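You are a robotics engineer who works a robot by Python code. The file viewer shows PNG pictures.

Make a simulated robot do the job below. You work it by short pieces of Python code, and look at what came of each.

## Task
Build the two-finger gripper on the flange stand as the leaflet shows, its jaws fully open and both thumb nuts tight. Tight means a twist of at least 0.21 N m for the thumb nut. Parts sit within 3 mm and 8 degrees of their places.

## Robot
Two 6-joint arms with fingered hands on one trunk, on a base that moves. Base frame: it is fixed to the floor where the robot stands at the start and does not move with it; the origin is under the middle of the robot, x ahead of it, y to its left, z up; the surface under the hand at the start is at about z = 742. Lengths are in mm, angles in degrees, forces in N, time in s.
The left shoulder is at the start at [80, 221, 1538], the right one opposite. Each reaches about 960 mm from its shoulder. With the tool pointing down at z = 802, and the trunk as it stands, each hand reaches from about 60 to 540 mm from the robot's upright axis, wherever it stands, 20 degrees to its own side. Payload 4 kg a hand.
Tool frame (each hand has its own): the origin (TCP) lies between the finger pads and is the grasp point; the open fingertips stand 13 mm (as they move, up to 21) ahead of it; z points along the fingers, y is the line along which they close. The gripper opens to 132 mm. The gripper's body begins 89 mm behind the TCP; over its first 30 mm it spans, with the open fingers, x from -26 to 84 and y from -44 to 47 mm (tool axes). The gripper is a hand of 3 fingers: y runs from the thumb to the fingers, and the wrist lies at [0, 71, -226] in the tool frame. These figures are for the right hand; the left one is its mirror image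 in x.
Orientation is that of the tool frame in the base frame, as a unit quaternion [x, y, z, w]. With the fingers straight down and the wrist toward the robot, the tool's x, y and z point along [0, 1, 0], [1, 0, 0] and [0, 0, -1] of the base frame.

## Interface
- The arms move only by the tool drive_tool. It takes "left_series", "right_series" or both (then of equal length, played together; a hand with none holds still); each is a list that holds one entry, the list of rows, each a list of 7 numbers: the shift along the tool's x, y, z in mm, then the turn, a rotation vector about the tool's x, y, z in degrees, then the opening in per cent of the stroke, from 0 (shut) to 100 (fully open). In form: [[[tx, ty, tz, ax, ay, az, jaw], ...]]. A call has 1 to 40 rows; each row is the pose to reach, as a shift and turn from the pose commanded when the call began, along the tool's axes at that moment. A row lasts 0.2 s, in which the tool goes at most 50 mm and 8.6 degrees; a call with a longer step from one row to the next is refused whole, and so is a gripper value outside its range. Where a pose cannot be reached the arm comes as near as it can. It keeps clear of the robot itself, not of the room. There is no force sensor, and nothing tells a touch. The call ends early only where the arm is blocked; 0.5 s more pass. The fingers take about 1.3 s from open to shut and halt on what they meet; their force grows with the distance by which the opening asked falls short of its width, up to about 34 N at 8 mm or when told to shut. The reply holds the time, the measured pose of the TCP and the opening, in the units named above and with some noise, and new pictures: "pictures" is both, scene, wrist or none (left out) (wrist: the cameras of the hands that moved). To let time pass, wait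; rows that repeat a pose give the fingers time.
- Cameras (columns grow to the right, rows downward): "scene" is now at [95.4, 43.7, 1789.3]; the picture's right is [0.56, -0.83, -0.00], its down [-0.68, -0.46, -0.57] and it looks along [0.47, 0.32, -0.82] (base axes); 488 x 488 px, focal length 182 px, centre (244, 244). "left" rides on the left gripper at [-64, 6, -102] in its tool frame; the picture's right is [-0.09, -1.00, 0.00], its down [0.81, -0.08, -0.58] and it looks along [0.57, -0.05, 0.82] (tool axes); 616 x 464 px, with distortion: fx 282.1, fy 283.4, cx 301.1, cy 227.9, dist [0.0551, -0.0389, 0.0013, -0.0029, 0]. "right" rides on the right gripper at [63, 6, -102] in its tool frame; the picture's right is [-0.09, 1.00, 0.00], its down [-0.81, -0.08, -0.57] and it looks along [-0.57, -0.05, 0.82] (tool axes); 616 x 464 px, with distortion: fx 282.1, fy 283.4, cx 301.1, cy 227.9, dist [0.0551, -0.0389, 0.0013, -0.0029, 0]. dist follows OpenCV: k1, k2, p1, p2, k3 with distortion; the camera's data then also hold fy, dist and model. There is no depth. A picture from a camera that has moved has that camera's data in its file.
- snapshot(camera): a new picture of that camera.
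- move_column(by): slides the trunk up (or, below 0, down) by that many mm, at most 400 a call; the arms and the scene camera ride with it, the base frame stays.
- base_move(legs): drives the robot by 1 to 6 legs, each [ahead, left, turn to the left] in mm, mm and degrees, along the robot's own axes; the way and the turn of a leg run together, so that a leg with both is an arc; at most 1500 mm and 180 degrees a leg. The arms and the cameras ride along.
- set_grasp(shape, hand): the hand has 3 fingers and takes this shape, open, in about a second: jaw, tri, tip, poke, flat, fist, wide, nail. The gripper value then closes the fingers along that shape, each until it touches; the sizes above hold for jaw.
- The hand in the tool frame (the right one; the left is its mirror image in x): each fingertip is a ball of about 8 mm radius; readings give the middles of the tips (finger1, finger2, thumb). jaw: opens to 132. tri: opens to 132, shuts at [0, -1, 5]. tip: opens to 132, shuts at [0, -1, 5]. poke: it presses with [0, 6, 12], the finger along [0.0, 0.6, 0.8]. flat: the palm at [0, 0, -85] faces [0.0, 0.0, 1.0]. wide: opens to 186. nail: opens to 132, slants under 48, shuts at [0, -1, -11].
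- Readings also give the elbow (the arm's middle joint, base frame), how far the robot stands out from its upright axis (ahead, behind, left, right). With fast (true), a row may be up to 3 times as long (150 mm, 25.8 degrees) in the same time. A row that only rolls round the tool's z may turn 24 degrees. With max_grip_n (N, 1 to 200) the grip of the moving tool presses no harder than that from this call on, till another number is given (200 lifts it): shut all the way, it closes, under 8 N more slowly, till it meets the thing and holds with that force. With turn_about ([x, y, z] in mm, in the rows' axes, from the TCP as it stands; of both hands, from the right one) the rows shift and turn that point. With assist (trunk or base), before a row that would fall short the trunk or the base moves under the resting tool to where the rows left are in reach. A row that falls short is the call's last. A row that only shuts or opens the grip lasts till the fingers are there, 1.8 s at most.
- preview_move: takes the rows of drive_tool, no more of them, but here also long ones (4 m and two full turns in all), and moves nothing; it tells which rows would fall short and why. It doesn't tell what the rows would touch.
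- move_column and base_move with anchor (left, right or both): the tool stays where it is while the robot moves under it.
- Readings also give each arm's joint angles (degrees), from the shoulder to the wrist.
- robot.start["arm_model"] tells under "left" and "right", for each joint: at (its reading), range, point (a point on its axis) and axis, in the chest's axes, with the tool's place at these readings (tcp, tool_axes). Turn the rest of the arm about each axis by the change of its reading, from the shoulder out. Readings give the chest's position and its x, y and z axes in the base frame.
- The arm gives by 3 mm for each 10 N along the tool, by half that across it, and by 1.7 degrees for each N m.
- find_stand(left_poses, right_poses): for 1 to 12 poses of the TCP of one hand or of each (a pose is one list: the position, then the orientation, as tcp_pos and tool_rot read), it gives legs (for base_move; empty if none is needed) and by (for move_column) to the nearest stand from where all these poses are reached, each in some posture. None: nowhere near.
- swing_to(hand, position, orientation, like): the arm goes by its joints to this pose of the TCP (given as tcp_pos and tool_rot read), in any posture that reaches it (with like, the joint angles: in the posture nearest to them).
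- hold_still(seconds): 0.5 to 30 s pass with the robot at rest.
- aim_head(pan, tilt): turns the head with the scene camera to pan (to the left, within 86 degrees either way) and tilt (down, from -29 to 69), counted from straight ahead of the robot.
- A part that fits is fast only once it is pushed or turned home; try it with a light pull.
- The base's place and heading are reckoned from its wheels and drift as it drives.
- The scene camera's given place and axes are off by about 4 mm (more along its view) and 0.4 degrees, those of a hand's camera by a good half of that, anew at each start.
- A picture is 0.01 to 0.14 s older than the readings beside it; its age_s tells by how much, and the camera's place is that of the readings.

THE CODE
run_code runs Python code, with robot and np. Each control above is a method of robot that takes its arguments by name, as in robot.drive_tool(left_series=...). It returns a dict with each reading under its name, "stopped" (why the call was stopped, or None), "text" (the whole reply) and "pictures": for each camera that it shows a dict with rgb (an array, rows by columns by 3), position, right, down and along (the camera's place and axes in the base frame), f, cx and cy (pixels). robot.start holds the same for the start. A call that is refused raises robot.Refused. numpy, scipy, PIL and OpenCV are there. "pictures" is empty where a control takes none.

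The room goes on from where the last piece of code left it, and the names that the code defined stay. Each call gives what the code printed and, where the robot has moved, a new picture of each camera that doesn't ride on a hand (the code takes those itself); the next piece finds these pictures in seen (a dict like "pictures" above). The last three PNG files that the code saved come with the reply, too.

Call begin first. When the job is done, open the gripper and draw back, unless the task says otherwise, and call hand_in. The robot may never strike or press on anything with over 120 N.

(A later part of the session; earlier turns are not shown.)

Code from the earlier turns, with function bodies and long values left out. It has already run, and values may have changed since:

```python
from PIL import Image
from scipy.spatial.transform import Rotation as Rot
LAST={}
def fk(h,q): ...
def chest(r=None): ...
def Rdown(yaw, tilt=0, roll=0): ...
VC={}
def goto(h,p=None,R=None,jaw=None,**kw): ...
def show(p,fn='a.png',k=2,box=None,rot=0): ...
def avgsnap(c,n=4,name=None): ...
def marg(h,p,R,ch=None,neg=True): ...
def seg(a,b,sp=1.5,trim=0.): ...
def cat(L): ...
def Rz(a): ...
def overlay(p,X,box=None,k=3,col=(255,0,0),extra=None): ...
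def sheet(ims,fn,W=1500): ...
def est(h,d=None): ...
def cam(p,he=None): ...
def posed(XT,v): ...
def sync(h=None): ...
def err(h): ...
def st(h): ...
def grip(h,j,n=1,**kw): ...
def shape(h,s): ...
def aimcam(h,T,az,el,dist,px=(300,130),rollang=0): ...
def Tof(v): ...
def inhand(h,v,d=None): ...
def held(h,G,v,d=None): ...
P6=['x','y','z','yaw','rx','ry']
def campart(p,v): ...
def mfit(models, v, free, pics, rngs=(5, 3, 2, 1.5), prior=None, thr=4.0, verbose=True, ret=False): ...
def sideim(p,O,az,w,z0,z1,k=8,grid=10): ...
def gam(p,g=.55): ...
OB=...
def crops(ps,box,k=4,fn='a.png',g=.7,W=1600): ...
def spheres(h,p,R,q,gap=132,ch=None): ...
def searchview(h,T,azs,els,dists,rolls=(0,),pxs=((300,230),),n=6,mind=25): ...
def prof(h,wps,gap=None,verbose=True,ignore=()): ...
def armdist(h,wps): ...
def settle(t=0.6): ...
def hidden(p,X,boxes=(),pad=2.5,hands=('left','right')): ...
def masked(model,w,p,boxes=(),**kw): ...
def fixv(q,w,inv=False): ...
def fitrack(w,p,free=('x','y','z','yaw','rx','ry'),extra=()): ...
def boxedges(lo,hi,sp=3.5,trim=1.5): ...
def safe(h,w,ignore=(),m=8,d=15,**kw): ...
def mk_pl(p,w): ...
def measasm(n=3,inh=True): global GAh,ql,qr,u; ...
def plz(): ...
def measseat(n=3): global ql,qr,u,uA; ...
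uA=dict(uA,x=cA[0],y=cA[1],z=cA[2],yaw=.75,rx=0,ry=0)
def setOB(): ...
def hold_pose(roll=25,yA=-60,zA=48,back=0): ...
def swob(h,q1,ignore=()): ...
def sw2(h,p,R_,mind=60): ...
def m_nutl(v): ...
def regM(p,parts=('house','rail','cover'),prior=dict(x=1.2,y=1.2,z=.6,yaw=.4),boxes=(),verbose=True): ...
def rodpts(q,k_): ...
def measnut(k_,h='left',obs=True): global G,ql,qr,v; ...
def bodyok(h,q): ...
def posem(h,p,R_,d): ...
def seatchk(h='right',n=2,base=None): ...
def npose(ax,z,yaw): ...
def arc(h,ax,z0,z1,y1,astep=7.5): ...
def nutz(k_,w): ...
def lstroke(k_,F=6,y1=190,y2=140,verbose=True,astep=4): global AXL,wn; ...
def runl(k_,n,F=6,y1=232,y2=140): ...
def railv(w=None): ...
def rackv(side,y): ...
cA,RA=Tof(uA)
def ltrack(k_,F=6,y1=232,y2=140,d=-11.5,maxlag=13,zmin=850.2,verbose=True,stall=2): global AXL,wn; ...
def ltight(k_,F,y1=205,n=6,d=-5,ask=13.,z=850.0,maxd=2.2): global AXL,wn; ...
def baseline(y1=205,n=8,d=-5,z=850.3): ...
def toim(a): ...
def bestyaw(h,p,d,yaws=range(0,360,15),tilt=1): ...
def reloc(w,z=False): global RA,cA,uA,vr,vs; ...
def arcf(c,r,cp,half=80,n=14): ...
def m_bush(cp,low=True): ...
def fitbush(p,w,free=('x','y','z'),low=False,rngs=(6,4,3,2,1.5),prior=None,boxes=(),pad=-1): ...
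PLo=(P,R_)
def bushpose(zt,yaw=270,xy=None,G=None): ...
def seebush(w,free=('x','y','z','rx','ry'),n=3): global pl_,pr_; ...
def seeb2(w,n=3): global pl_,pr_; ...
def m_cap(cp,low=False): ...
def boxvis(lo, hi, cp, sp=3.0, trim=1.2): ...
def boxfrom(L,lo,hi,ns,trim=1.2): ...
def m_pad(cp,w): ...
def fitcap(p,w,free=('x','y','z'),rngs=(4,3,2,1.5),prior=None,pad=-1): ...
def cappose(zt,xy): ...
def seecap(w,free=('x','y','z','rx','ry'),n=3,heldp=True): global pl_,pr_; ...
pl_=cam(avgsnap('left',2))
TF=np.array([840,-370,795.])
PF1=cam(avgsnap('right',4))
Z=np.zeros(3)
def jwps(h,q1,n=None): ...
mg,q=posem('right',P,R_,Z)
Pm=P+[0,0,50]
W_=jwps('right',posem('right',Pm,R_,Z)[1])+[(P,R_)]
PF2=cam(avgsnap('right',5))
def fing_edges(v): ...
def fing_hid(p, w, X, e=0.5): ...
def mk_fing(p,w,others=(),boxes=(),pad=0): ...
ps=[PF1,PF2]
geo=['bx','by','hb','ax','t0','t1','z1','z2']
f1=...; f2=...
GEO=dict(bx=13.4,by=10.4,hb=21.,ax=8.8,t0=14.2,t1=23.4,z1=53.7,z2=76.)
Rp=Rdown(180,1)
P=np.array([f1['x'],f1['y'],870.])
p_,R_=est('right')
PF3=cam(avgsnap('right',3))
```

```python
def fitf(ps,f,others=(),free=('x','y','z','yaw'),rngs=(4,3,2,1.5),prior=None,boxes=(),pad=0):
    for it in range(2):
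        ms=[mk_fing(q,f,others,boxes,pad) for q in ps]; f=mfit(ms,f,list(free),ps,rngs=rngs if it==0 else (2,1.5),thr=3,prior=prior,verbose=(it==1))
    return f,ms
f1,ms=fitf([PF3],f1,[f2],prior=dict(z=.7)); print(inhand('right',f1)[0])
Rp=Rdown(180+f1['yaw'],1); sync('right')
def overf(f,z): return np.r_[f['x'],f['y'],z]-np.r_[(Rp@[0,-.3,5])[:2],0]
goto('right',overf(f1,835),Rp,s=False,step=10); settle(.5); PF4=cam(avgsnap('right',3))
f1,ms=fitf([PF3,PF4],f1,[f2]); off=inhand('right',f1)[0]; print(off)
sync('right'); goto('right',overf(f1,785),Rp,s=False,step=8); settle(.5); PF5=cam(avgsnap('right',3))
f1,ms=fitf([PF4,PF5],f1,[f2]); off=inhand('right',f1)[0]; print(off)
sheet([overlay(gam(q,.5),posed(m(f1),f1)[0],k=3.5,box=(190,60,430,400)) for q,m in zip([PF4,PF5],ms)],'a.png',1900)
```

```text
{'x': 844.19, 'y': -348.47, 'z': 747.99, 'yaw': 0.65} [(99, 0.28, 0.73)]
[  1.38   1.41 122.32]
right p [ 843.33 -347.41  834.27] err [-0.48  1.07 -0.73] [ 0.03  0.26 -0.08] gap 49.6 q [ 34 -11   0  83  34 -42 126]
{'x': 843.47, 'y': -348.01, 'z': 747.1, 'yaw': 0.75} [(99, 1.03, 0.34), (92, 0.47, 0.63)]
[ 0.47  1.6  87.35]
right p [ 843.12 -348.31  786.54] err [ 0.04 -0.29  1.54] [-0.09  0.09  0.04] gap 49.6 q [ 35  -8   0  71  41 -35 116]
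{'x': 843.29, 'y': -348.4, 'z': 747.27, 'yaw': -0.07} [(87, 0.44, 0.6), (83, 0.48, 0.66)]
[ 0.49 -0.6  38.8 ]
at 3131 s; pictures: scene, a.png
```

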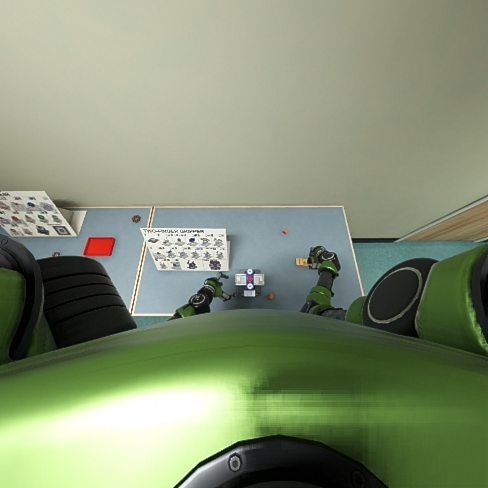

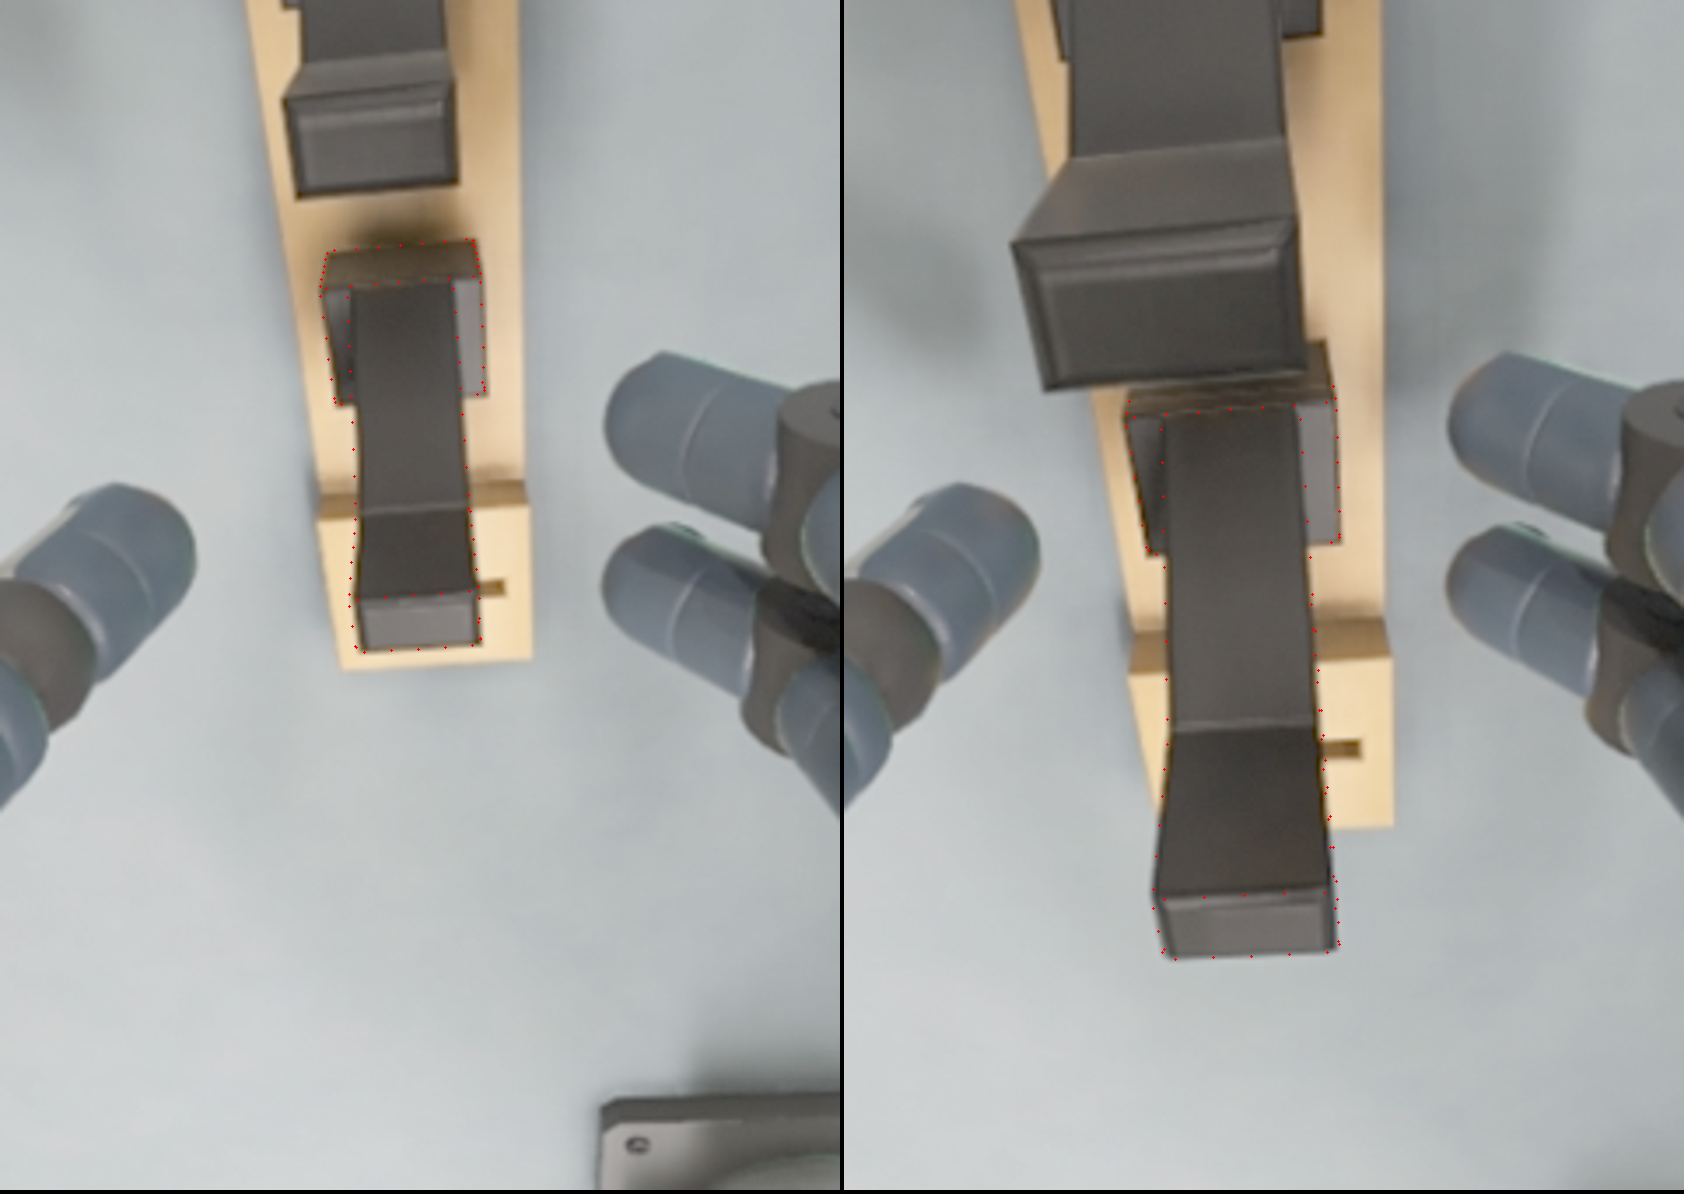

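```python
GEO.update(ax=8.55,z2=75.3); f1.update(GEO); f2.update(GEO)
Rp=Rdown(180+.2,1); e=err('right')[0]; goto('right',overf(f1,766)-e*[.5,.5,.7],Rp,s=False,step=5); settle(.5); PF6=cam(avgsnap('right',3))
f1,ms=fitf([PF5,PF6],f1,[f2]); fa,_=fitf([PF6],f1,[f2],free=('x','y','yaw')); off=inhand('right',fa)[0]; print(off)
assert abs(off[0])<1.3 and abs(off[1])<1.8 and 16.5<off[2]<20.5
print(grip('right',16/1.32,max_grip_n=6)); settle(.6); st('right')
PF7=cam(avgsnap('right',3)); fb,mb=fitf([PF7],fa,[f2],free=('x','y','yaw','rx','ry'),prior=dict(rx=1,ry=1)); print(inhand('right',fb)[0])
sheet([overlay(gam(q,.5),posed(m(f),f)[0],k=3,box=(190,120,430,440)) for q,m,f in zip([PF6,PF7],[ms[1],mb[0]],[f1,fb])],'a.png',1900)
```

```text
right p [ 842.81 -349.3   765.19] err [-0.59 -0.82 -0.07] [-0.09 -0.17 -0.05] gap 49.6 q [ 35  -5   0  64  46 -31 111]
{'x': 843.16, 'y': -348.76, 'z': 748.12, 'yaw': 0.46} [(87, 0.46, 0.57), (63, 0.61, 0.46)]
{'x': 842.93, 'y': -349.86, 'yaw': 0.1} [(68, 0.33, 0.81)]
[ 1.68 -0.15 16.49]
Traceback (most recent call last):
  File "code387", line 5, in <module>
    assert abs(off[0])<1.3 and abs(off[1])<1.8 and 16.5<off[2]<20.5
           ^^^^^^^^^^^^^^^^^^^^^^^^^^^^^^^^^^^^^^^^^^^^^^^^^^^^^^^^
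AssertionError
at 3133 s; pictures: scene
```

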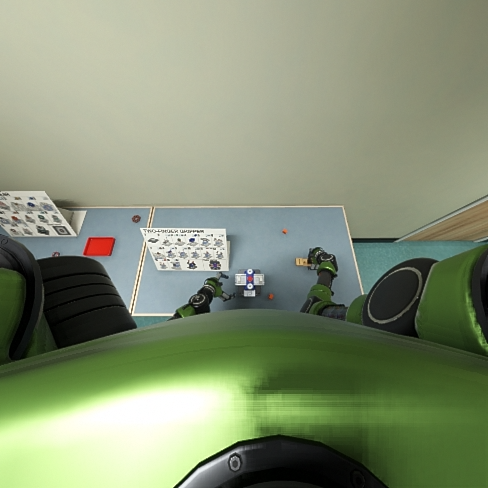

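```python
fa,ms=fitf([PF6],f1,[f2],free=('x','y','z','yaw')); print(inhand('right',fa)[0])
g=dict(f1)
for it in range(2):
    g=mfit([mk_fing(q,g,[f2]) for q in (PF4,PF5,PF6)],g,['x','y','z','yaw','t0','t1','z1','z2','hb','by','bx','ax'],[PF4,PF5,PF6],rngs=(2.5,1.5),thr=3,prior=dict(t0=1,t1=1,z1=1,z2=1,hb=1,by=.5,z=1))
print(inhand('right',g)[0])
tp,tR=est('right'); tips=np.array(LAST['right_fingertips'])@tR.T+tp
overlay(gam(PF6,.5),posed(ms[0](fa),fa)[0],k=3.5,box=(170,120,450,460),extra=tips).save('a.png')
```

```text
{'x': 842.96, 'y': -350.81, 'z': 748.61, 'yaw': 0.24} [(67, 0.3, 0.85)]
[ 2.63 -0.19 16.  ]
{'x': 843.2, 'y': -348.06, 'z': 747.41, 'yaw': 0.01, 't0': 14.4, 't1': 23.8, 'z1': 53.58, 'z2': 75.17, 'hb': 20.85, 'by': 10.54, 'bx': 13.8, 'ax': 8.84} [(91, 0.27, 0.87), (89, 0.62, 0.47), (64, 0.29, 0.75)]
{'x': 843.22, 'y': -347.97, 'z': 747.14, 'yaw': 0.01, 't0': 14.45, 't1': 23.94, 'z1': 53.45, 'z2': 75.3, 'hb': 20.94, 'by': 10.57, 'bx': 13.81, 'ax': 8.85} [(88, 0.25, 0.89), (89, 0.65, 0.45), (69, 0.29, 0.75)]
[-0.2  -0.43 17.48]
at 3133 s; pictures: a.png
```

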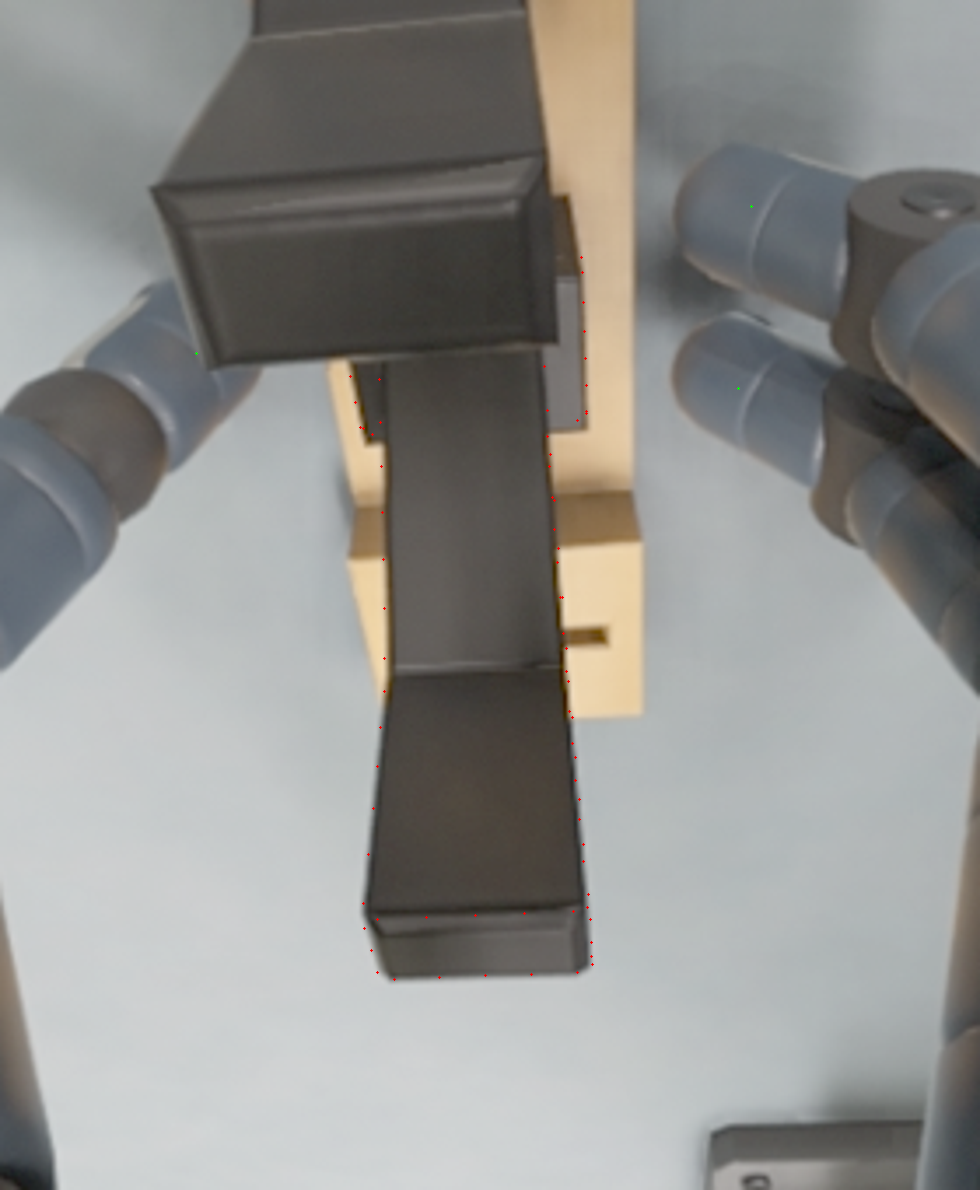

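```python
GEO={k:g[k] for k in GEO}; f1=dict(g); f2.update(GEO)
print(grip('right',16/1.32,max_grip_n=6)); settle(.6); st('right')
PF7=cam(avgsnap('right',3)); fb,mb=fitf([PF7],f1,[f2],free=('x','y','yaw','rx','ry'),prior=dict(rx=1,ry=1)); GF=inhand('right',fb); print(GF[0])
p_,R_=VC['right']; goto('right',p_+[0,0,4],R_,s=False,step=2); settle(1)
PF8=cam(avgsnap('right',3)); fc,mc=fitf([PF8],held('right',GF,fb),[f2],free=('x','y','z','yaw','rx','ry'),prior=dict(rx=1,ry=1,z=.5)); print(inhand('right',fc)[0],LAST['right_fingertips'])
sheet([overlay(gam(q,.5),posed(m(f),f)[0],k=3,box=(190,120,430,440)) for q,m,f in zip([PF7,PF8],[mb[0],mc[0]],[fb,fc])],'a.png',1900)
```

```text
(24.0, array([[ 12. ,  19.5,   4.9],
       [-11.4,  19.7,   5.3],
       [ -0.1, -20.8,   4. ]]))
right p [ 843.62 -348.99  765.19] err [ 0.22 -0.51 -0.07] [-0.03 -0.17 -0.02] gap 23.7 q [ 35  -5   0  64  46 -31 111]
{'x': 844.25, 'y': -345.57, 'yaw': -0.03, 'rx': 0.96, 'ry': -1.1} [(49, 0.23, 0.8)]
[-3.43 -0.26 18.06]
right p [ 843.53 -348.44  768.99] err [ 0.13  0.05 -0.27] [-0.05 -0.16 -0.01] gap 23.8 q [ 35  -6   0  65  45 -32 112]
{'x': 843.97, 'y': -346.06, 'z': 751.16, 'yaw': -0.21, 'rx': 0.01, 'ry': -1.53} [(58, 0.22, 0.83)]
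[-2.43 -0.09 17.82] [[11.4, 19.9, 5.5], [-13.0, 20.0, 6.2], [-0.1, -20.8, 4.0]]
at 3136 s; pictures: scene, a.png
```

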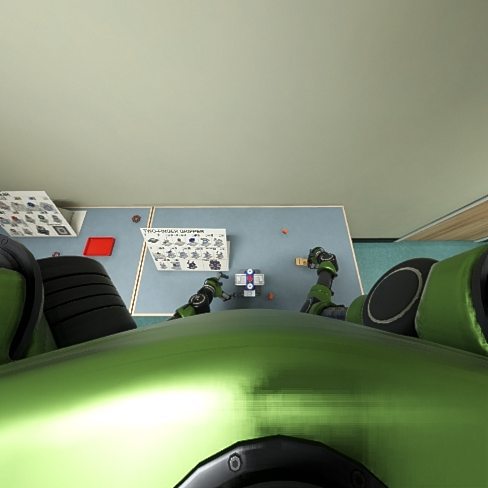

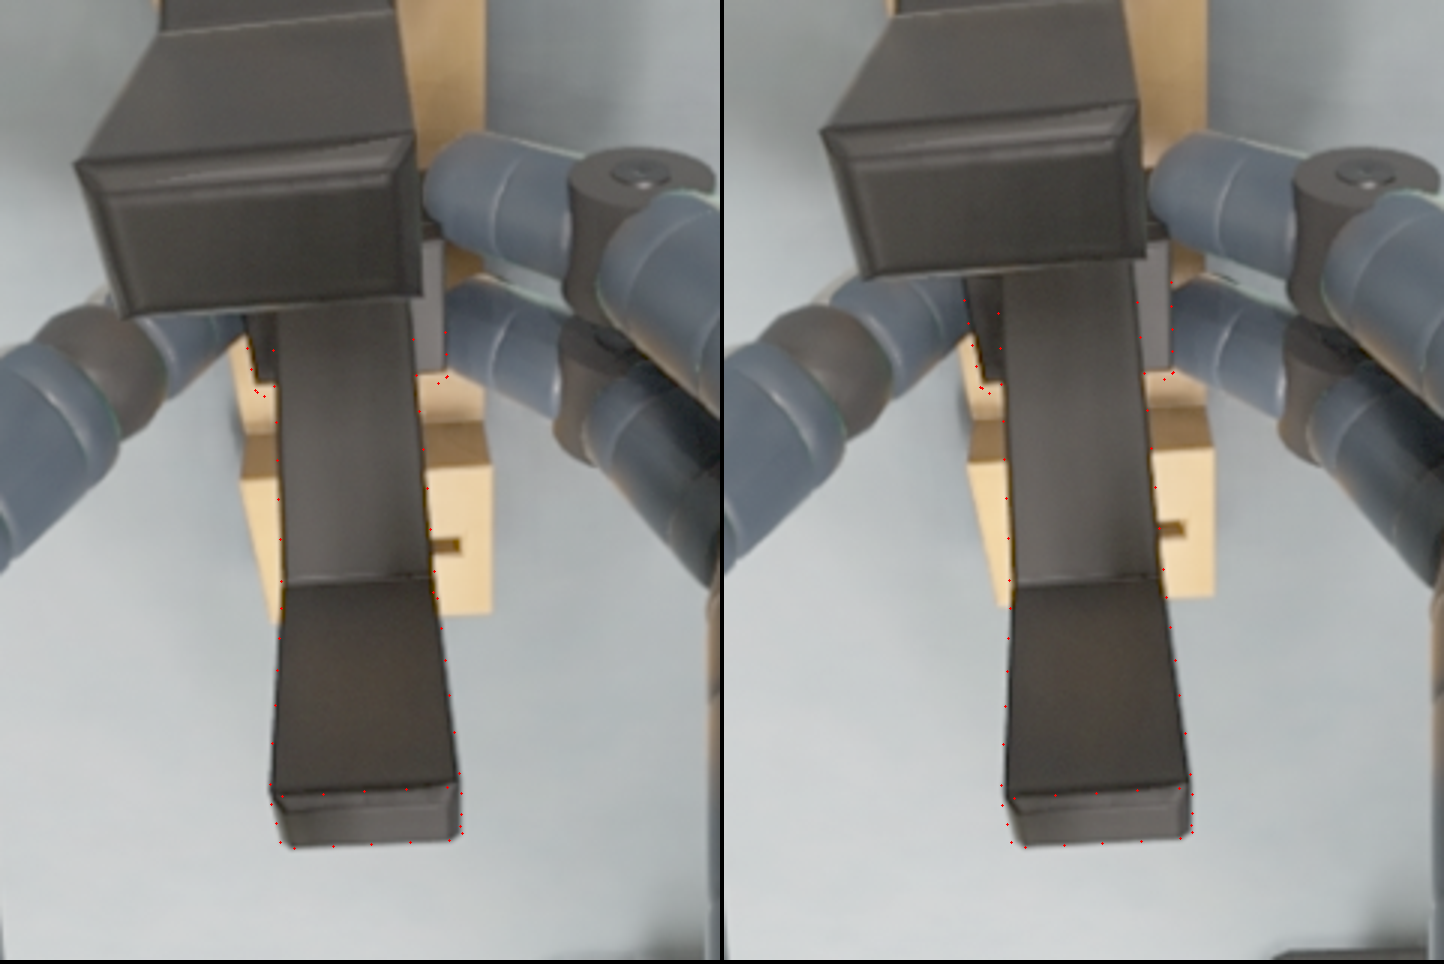

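```python
GF=(np.array([-.2,-.3,17.7]),inhand('right',dict(f1,rx=0,ry=0))[1])
p_,R_=VC['right']; goto('right',p_+[0,0,15],R_,s=False,step=3); settle(1); a1=avgsnap('right',3); settle(8); a2=cam(avgsnap('right',3)); print(LAST['right_finger_gap'],LAST['right_fingertips'])
fc,mc=fitf([a2],held('right',GF,f1),[f2],free=('x','y','z','yaw','rx','ry'),prior=dict(rx=1,ry=1,z=.3,y=.7)); print(inhand('right',fc)[0])
sheet(crops([a1],(190,120,430,440),3,fn=None,g=.5)+[overlay(gam(a2,.5),posed(mc[0](fc),fc)[0],k=3,box=(190,120,430,440))],'a.png',1900)
```

```text
right p [ 843.58 -349.58  783.89] err [ 0.18 -1.1  -0.37] [-0.1  -0.19  0.07] gap 23.5 q [ 35  -7   0  70  42 -34 116]
23.5 [[12.6, 20.2, 4.4], [-11.9, 20.0, 4.3], [-0.1, -20.8, 4.0]]
{'x': 843.4, 'y': -348.4, 'z': 766.51, 'yaw': -0.03, 'rx': -0.65, 'ry': 0.26} [(82, 0.24, 0.77)]
[-0.58 -0.22 17.33]
at 3146 s; pictures: scene, a.png
```

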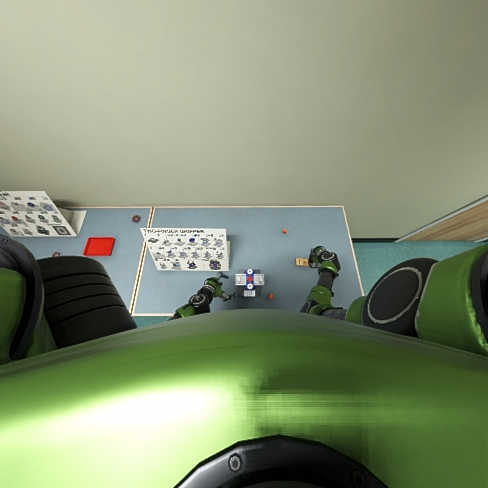

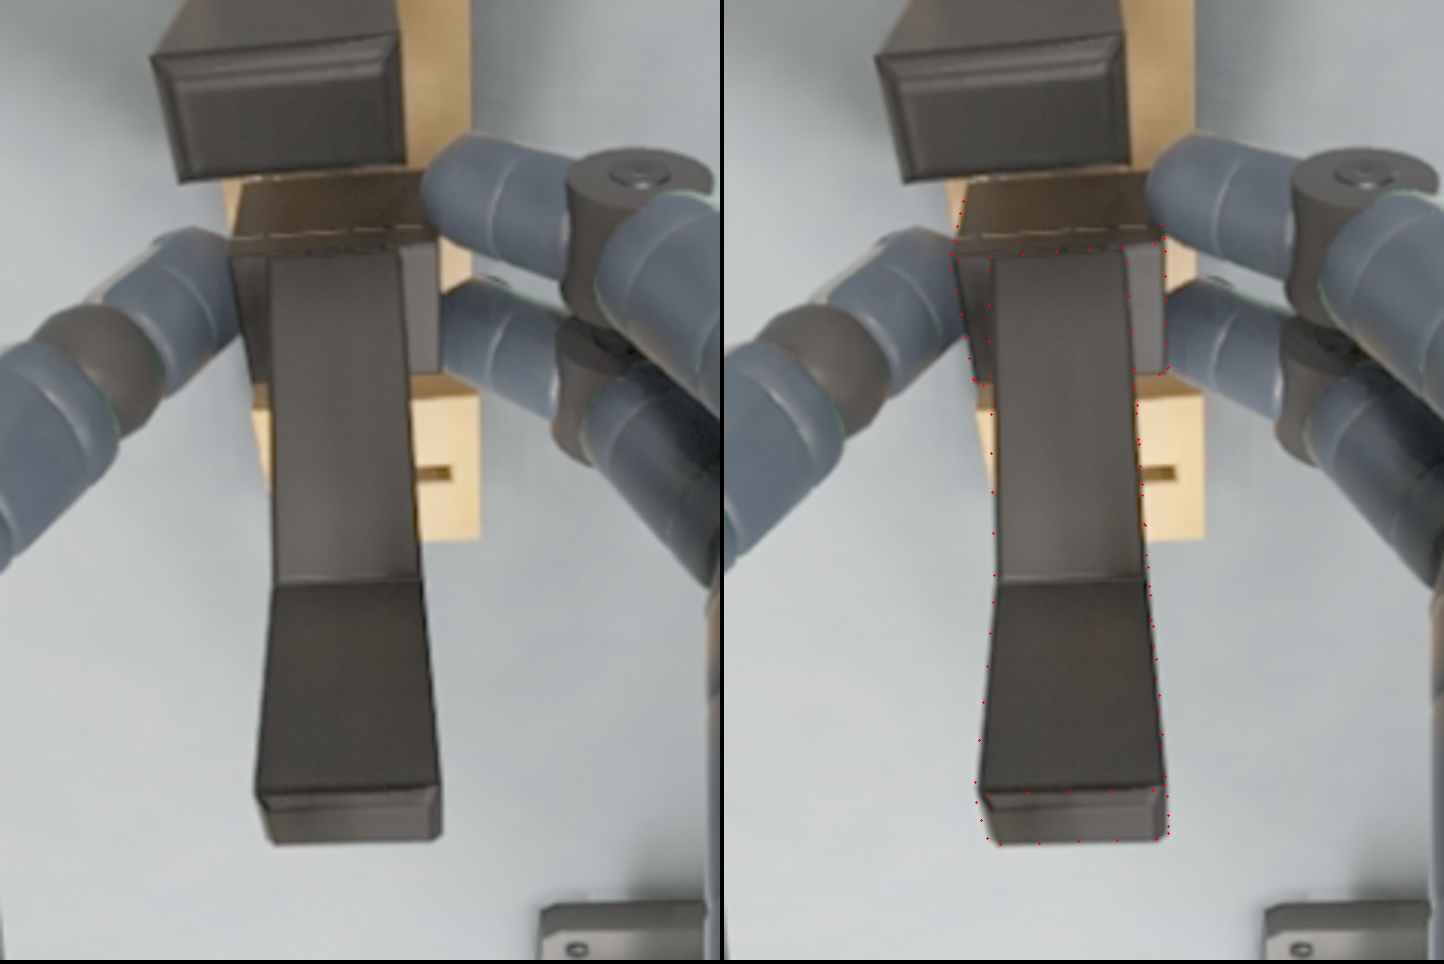

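```python
GF=inhand('right',fc); fh=dict(fc); del OB['f1'],OB['f1b']
def dist2(L,Rr,gl=100,gr=25):
    X,r=spheres('left',*L,gl); Y,s_=spheres('right',*Rr,gr); return (np.linalg.norm(X[:,None]-Y[None],axis=2)-r[:,None]-s_[None]).min()
def findobs(T,RPs,azs,els,dists,rolls=(0,-20,20),pxs=((300,230),(300,160)),n=8,dmin=35,h='left'):
    out=searchview(h,T,azs,els,dists,rolls,pxs,n=0,mind=20); res=[]
    for mg,key,P,R_,q in out:
        d=min(dist2((P,R_,q),x) if h=='left' else dist2(x,(P,R_,q),25,100) for x in RPs)
        if d>dmin and -85<q[0]<85: res.append((mg,round(d),key,P,R_,q))
    res.sort(key=lambda x:(x[2][2],-x[0]))
    for x in res[:n]: print(x[0],x[1],x[2],x[3].round(),x[5].round())
    return res
RPs=[(np.array(P,float),Rdown(0,t),posem('right',np.array(P,float),Rdown(0,t),Z)[1]) for P,t in (((720,67,859),1),((720,67,895),1))]
res=findobs(np.array([720,62,865.]),RPs,(115,125,135,145,155),(5,12,20),(200,230,260),n=14)
```

```text
22 37 (125, 5, 200, 20, (300, 230)) [675. 130. 865.] [  33.  -44.    0.   81.  -55.   49. -102.]
27 48 (115, 12, 230, -20, (300, 230)) [671. 160. 882.] [  38.  -39.    0.  100. -131.   52.  -18.]
23 52 (115, 5, 230, 20, (300, 230)) [675. 164. 868.] [ -50.  -43.    0.   82. -131.  -45.   18.]
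22 38 (125, 5, 230, 20, (300, 160)) [652. 149. 896.] [ -15.  -44.    0.   76.    4.   50. -125.]
21 56 (125, 5, 230, 20, (300, 230)) [658. 154. 868.] [   5.  -45.    0.   81.  -18.   39. -122.]
20 36 (115, 12, 230, 20, (300, 230)) [675. 162. 882.] [ -41.  -46.    0.   91. -131.  -33.    6.]
20 53 (125, 5, 230, 0, (300, 230)) [656. 153. 868.] [ -24.  -46.    0.   90. -141.  -19.   32.]
20 48 (125, 5, 230, 0, (300, 160)) [658. 154. 896.] [ -38.  -46.    0.   85.   40.   36. -133.]
20 45 (135, 5, 230, 20, (300, 160)) [638. 136. 896.] [  14.  -46.    0.   75.  -20.   56. -113.]
19 37 (115, 20, 230, 0, (300, 230)) [675. 158. 896.] [   9.  -47.    0.  106. -124.   20.  -21.]
19 38 (125, 20, 230, -20, (300, 230)) [657. 148. 897.] [  -5.  -47.    0.  109.    5.  -27. -122.]
18 46 (125, 5, 230, -20, (300, 160)) [664. 158. 894.] [-76. -48.   0.  89. -90. -45.  39.]
18 48 (125, 12, 230, 0, (300, 230)) [657. 152. 881.] [  8. -48.   0.  98. -71.  13. -63.]
18 44 (135, 5, 230, 0, (300, 160)) [643. 142. 896.] [  5. -48.   0.  84. -14.  34. -99.]
at 3146 s; pictures: none, as the robot has not moved
```

```python
for dP,rz in (((0,50,0),0),((-8,50,0),4),((-15,50,-5),8),((0,60,0),0)):
    P=PLo[0]+dP; R_=Rz(rz)@PLo[1]; vc_=VC['left']; s_=prof('left',[(P,R_)]); q=marg('left',P,R_)[1]; print(dP,rz,[round(dist2((P,R_,q),x,75)) for x in RPs])
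P=PLo[0]+[0,55,0]; safe('left',[(P,PLo[1])]); settle(.5)
pl_=regM(cam(avgsnap('left',3)))
wL,mL=fitrack(rackv(1,55.5),pl_,free=('x','y','yaw')); print(wL)
overlay(gam(pl_,.7),posed(mL(wL),wL)[0],k=4,box=(180,100,420,300)).save('a.png')
```

```text
jump at [679. 151. 892.] [ -22.  -45.    0.  106.  -25.  -14. -104.] [  -6.  -45.    0.  106.   28.  -14. -167.]
(0, 50, 0) 0 [32, 33]
jump at [671. 163. 892.] [ -18.  -46.    0.  106.  -26.  -12. -104.] [   1.  -47.    0.  106.   39.  -14. -179.]
(-8, 50, 0) 4 [39, 40]
margin 18.2 leaflet 117 obst 60 j6 21 q [-31. -48.   0. 105. -60. -21. -60.]
(-15, 50, -5) 8 [46, 48]
jump at [679. 144. 892.] [-33. -44.   0. 106. -45. -20. -78.] [ -15.  -45.    0.  106.   -4.  -12. -129.]
(0, 60, 0) 0 [40, 41]
jump at [679. 141. 892.] [-34. -44.   0. 106. -47. -20. -76.] [ -19.  -45.    0.  106.  -16.  -12. -116.]
armdist 282
Traceback (most recent call last):
  File "code392", line 4, in <module>
    P=PLo[0]+[0,55,0]; safe('left',[(P,PLo[1])]); settle(.5)
                       ~~~~^^^^^^^^^^^^^^^^^^^^^
  File "code263", line 2, in safe
    s_=prof(h,w,ignore=ignore); d_=armdist(h,w); print('armdist',round(d_)); assert s_>m and d_>d,(s_,d_)
                                                                                    ^^^^^^^^^^^^^
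AssertionError: (-98, np.float64(282.17287755016633))
at 3146 s; pictures: none, as the robot has not moved
```

```python
PLo2=(PLo[0]+[-15,50,-5],Rz(9)@PLo[1]); safe('left',[PLo2]); settle(.5)
pl_=regM(cam(avgsnap('left',3)))
wL,mL=fitrack(rackv(1,55.5),pl_,free=('x','y','yaw')); print(wL)
overlay(gam(pl_,.7),posed(mL(wL),wL)[0],k=4,box=(180,100,420,300)).save('a.png')
Wp=[(np.array([843,-340,880.]),Rdown(180,1)),(np.array([830,-250,905.]),Rdown(240,-3)),(np.array([790,-110,915.]),Rdown(300,-6)),(np.array([740,30,915.]),Rdown(345,-6)),(np.array([720,66,905.]),Rdown(360,-4)),(np.array([720,66,886.]),Rdown(360,1))]
print(prof('right',Wp,ignore=('f2','f2b','holder')),armdist('right',Wp))
```

```text
margin 18.2 leaflet 117 obst 60 j6 29 q [-40. -48.   0. 105. -63. -29. -50.]
armdist 295
left p [664.   161.7  884.77] err [ 0.04 -0.85 -2.19] [-0.01  0.19  0.25] gap 73.4 q [-60 -48   0 105 -62 -44 -36]
regM left [0.15 0.13 0.89] -0.56 407
rack rel [ 2.03 55.27  0.7 ] yaw -89.75 rx 0 ry 0
{'x': 723.1545835790263, 'y': 65.8540453078975, 'z': np.float64(840.8), 'yaw': -90.40222416221081, 'rx': 0, 'ry': 0, 'bx': 8.89629135460321, 'by': 22.079471410223537, 'px': 6.822076527506896, 'py': 9.92792056706911, 'ph': 15.177902286075675, 'L': 68.78851865283507, 'H': 10.132645306274842, 'bw': 7.554686194487458, 'bz': -1.5029819766712575, 'po': 0.009339851283109626, 't0': 13.826137231670442, 'tp': 6.276339123693907, 'tw': 2.25454511079555, 'tt': 0.6791278824034509, 'th': 4.2}
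margin 5.3 leaflet 100 obst 17 j6 36 q [ -45.   -1.    0.   82.   30. -110.   48.]
21.100084479940847 44.76749544399922
at 3148 s; pictures: scene, a.png
```

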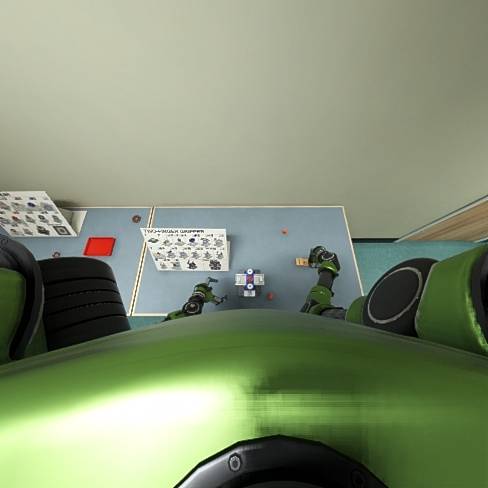

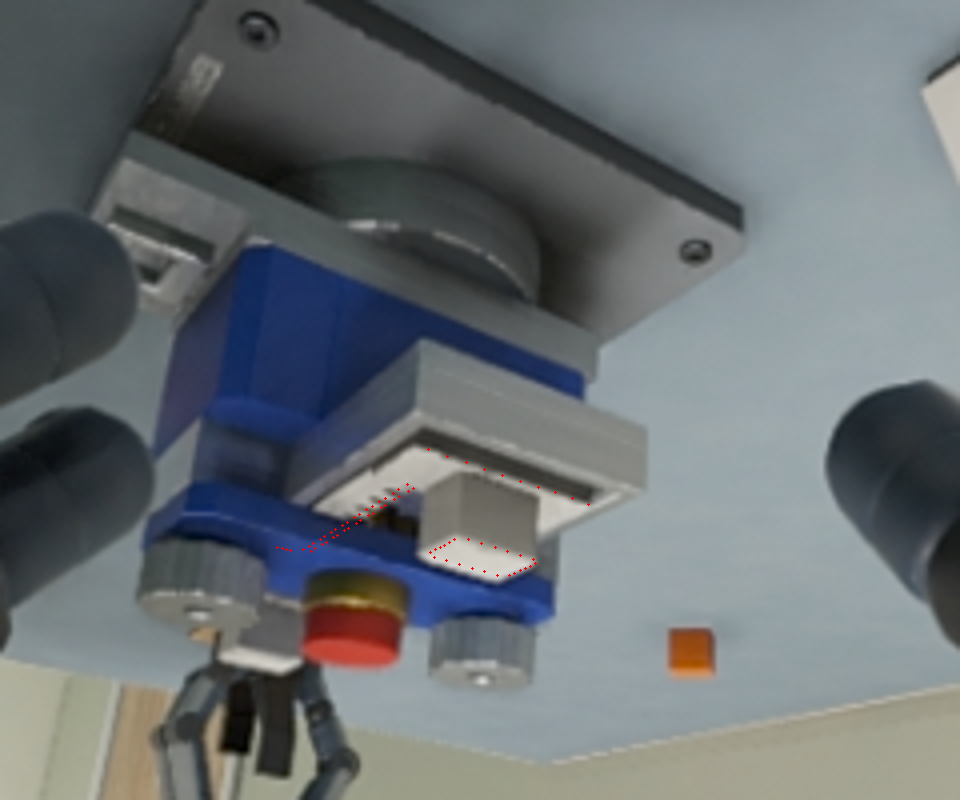

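```python
safe('right',Wp,ignore=('f2','f2b','holder'),step=20,astep=5,d=30); settle(.8)
w=held('right',GF,fh); print({k:round(w[k],1) for k in P6})
pr_=cam(avgsnap('right',3)); pl_=cam(avgsnap('left',3))
sheet([Image.fromarray(gam(x,.6)['rgb']).resize((924,696),Image.BICUBIC) for x in (pl_,pr_)],'a.png',1900)
```

```text
margin 5.3 leaflet 100 obst 17 j6 36 q [ -45.   -1.    0.   82.   30. -110.   48.]
armdist 45
right p [719.3   67.44 885.97] err [-0.7   1.44 -0.03] [-0.12  0.09  0.02] gap 23.5 q [ -46   -1    0   82   30 -110   49]
{'x': 718.1, 'y': 66.5, 'z': 868.2, 'yaw': 179.9, 'rx': -0.5, 'ry': 0.3}
at 3159 s; pictures: scene, a.png
```

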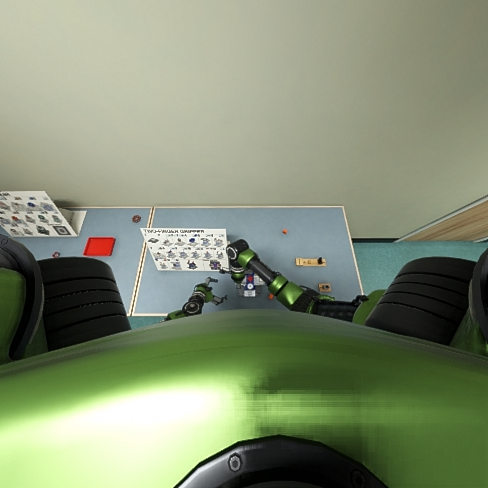

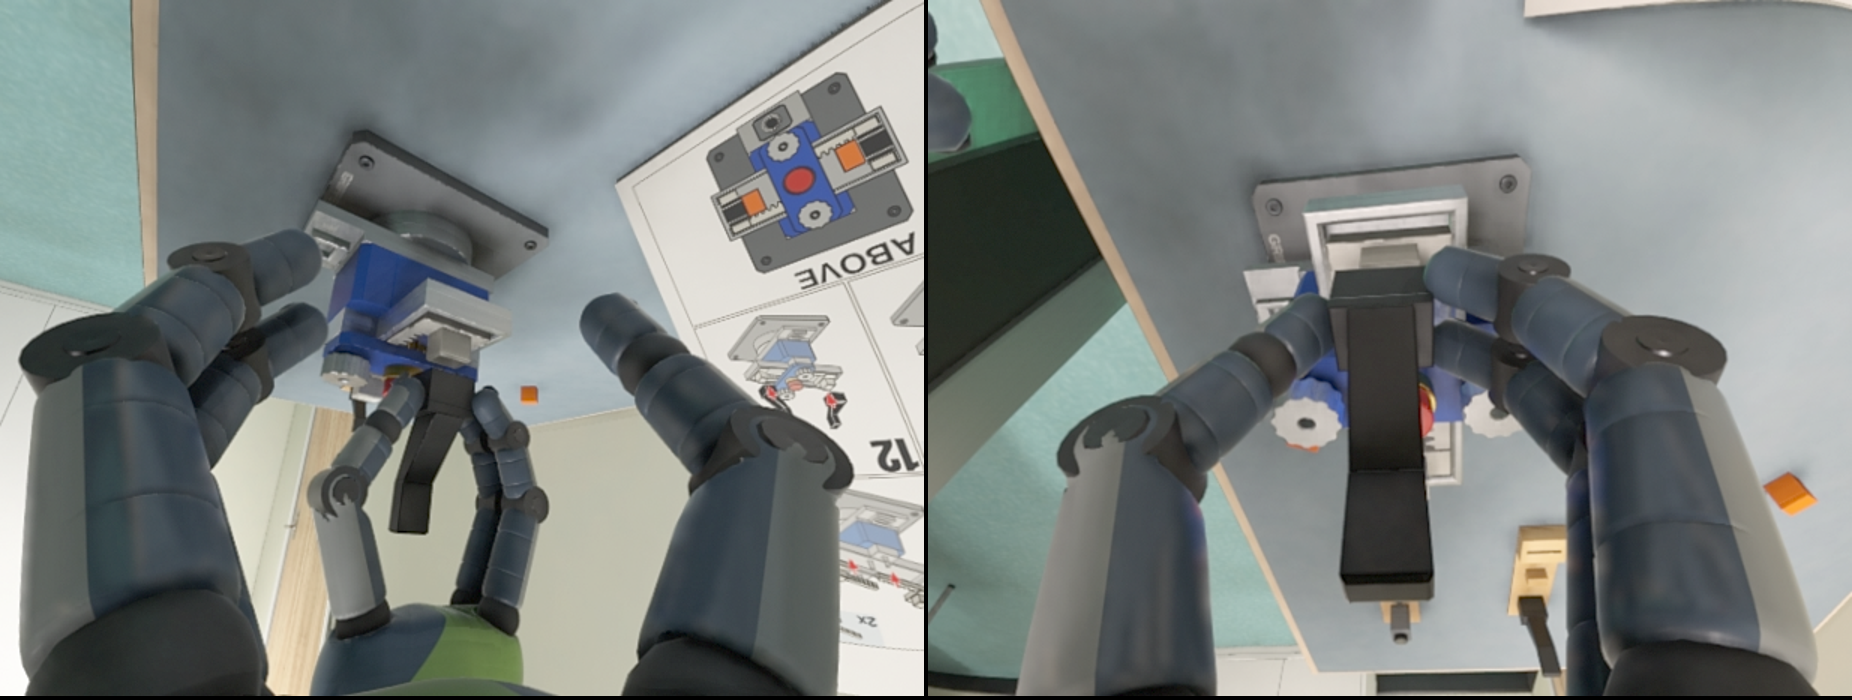

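```python
def fboxes(w): return [(w,(-15,-12,-1),(15,12,22)),(w,(-10,-12,20),(10,18,40)),(w,(-10,0,36),(10,25,78))]
def m_peg(cp,w):
    L=boxvis((-w['a'],-w['b'],-w['H']),(w['a'],w['b'],0),cp)
    # upright edges, foot edges and the top edges facing the camera (below the chamfer)
    def m(v):
        a,b,H,c=v['a'],v['b'],v['H'],v['c']; o=[]
        for ax,s,t,oo in L:
            if ax==2: o.append(boxfrom([(ax,s,t,oo)],(-a,-b,-H),(a,b,-c),(0,0,7)))
            elif t==0: o.append(boxfrom([(ax,s,t,oo)],(-a,-b,-H),(a,b,-c),(7,5,0)))
            else: o.append(boxfrom([(ax,s,t,oo)],(-a,-b,-H),(a,b,-c),(7,5,0)))
        return cat(o)
    return m
def pegv(side,y): c=cA+RA@[0,side*y,0]; return dict(x=c[0],y=c[1],z=856.,yaw=uA['yaw'],rx=0,ry=0,a=10.3,b=7.2,H=15.2,c=1.)
def relA(w): return (RA.T@(Tof(w)[0]-np.r_[cA[:2],0])).round(2)
def seefing(w,wp,n=3,free=P6,pfree=('x','y'),heldp=True,bx=((230,130,370,410),(240,205,350,365)),ks=(3.3,6)):
    global pr_,pl_
    pr_=regM(cam(avgsnap('right',n)),verbose=False,boxes=fboxes(w)+XB); pl_=regM(cam(avgsnap('left',n)),verbose=False,boxes=fboxes(w)+XB); ps=[pr_,pl_]
    if heldp: w=fixv(pr_,w)
    w,ms=fitf(ps,w,free=free,rngs=(3,2,1.5))
    if pfree:
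        mp=[masked(m_peg(campart(q,wp),wp),wp,q,fboxes(w),pad=0) for q in ps]; ok=[i for i in (0,1) if len(mp[i](wp)[0])>3]
        wp=mfit([mp[i] for i in ok],wp,list(pfree),[ps[i] for i in ok],rngs=(3,2,1.5),thr=3,prior={k:1.5 for k in pfree})
        ex=[posed(mp[i](wp),wp)[0] if i in ok else None for i in (0,1)]
    else: ex=[None,None]
    sheet([overlay(gam(q,.5),posed(m(w),w)[0],k=k,box=b,extra=e) for q,m,k,b,e in zip(ps,ms,ks,bx,ex)],'a.png',1900)
    print('finger',relA(w),'peg',relA(wp),'diff',(Tof(w)[0]-Tof(wp)[0]).round(2),'ang',round((w['yaw']-uA['yaw']+90)%180-90,2),round(w['rx'],2),round(w['ry'],2),'shifts',pr_['shift'].round(1),pl_['shift'].round(1)); return w,wp
XB=[]
w,wpL=seefing(w,pegv(1,55.5),pfree=('x','y','z','a','b'))
```

```text
{'x': 718.9, 'y': 66.31, 'z': 867.22, 'yaw': 177.52, 'rx': -1.76, 'ry': -0.5} [(72, 0.25, 0.75), (79, 0.31, 0.8)]
{'x': 721.36, 'y': 65.54, 'z': 856.53, 'a': 9.89, 'b': 7.52} [(28, 0.24, 0.82), (56, 0.44, 0.55)]
finger [ -2.23  55.67 867.22] peg [  0.24  54.93 856.53] diff [-2.46  0.76 10.69] ang -1.82 -1.76 -0.5 shifts [ 0.8 -0.2  0.3] [ 0.2 -0.1  0.6]
at 3159 s; pictures: a.png
```

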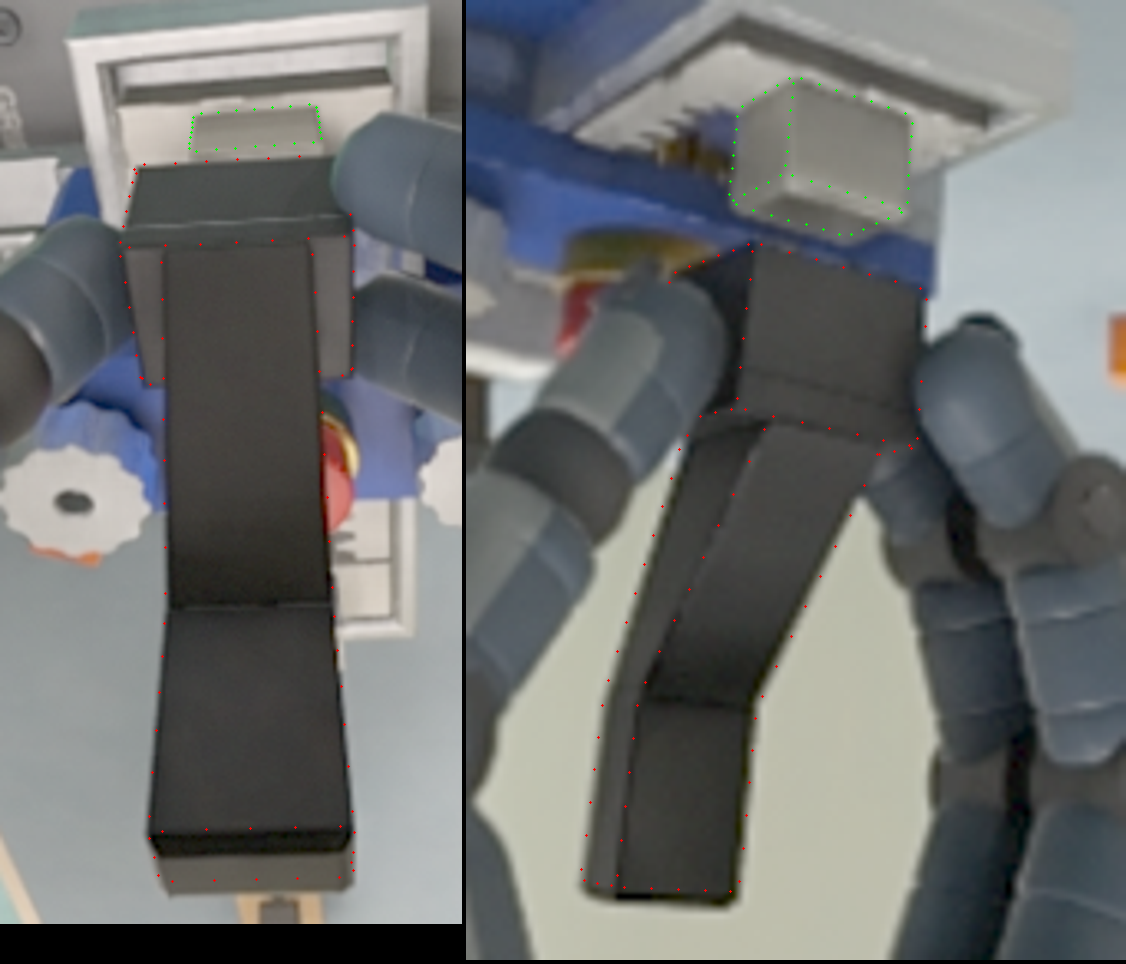

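```python
GEO['z2']=76.3; w['z2']=76.3; fh['z2']=76.3; f2['z2']=76.3
w,ms=fitf([pr_,pl_],w,free=P6,rngs=(3,2,1.5))
wpL.update(z=856.3)
def alignto(h,w,pt,yaw,gain=1.,rg=1.,step=3):
    # w: pose in the assembly-registered frame; shift the commanded pose by the same amount
    c,R=Tof(w); dR=Rot.from_rotvec(Rot.from_matrix(Rz(yaw)@R.T).as_rotvec()*rg).as_matrix(); d=(np.array(pt)-c)*[gain,gain,1]
    p_,R_=VC[h]; cu=Tof(fixv(pr_,w,True))[0]+(p_-est(h)[0]); goto(h,cu+d+dR@(p_-cu),dR@R_,s=False,step=step,astep=2,quiet=True); settle(.6)
GF=inhand('right',fixv(pr_,w,True))
alignto('right',w,Tof(wpL)[0]+[0,0,5],uA['yaw']+180,rg=.8)
w,wpL=seefing(held('right',GF,fh),wpL); st('right')
```

```text
{'x': 718.88, 'y': 66.3, 'z': 867.3, 'yaw': 177.42, 'rx': -1.67, 'ry': -0.54} [(72, 0.25, 0.75), (85, 0.36, 0.67)]
{'x': 722.0, 'y': 65.04, 'z': 860.7, 'yaw': 178.98, 'rx': -0.11, 'ry': 0.03} [(73, 0.25, 0.75), (92, 0.45, 0.62)]
{'x': 721.62, 'y': 65.26} [(17, 0.23, 0.94), (48, 0.34, 0.65)]
finger [  0.89  54.44 860.7 ] peg [  0.51  54.65 856.3 ] diff [ 0.38 -0.21  4.4 ] ang -0.36 -0.11 0.03 shifts [ 0.9 -0.8  0.1] [0.1 0.1 0.6]
right p [721.37  66.84 878.88] err [-0.96  1.13 -1.12] [-0.3   0.11  0.01] gap 23.5 q [ -46    0    0   80   28 -110   48]
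at 3161 s; pictures: scene, a.png
```

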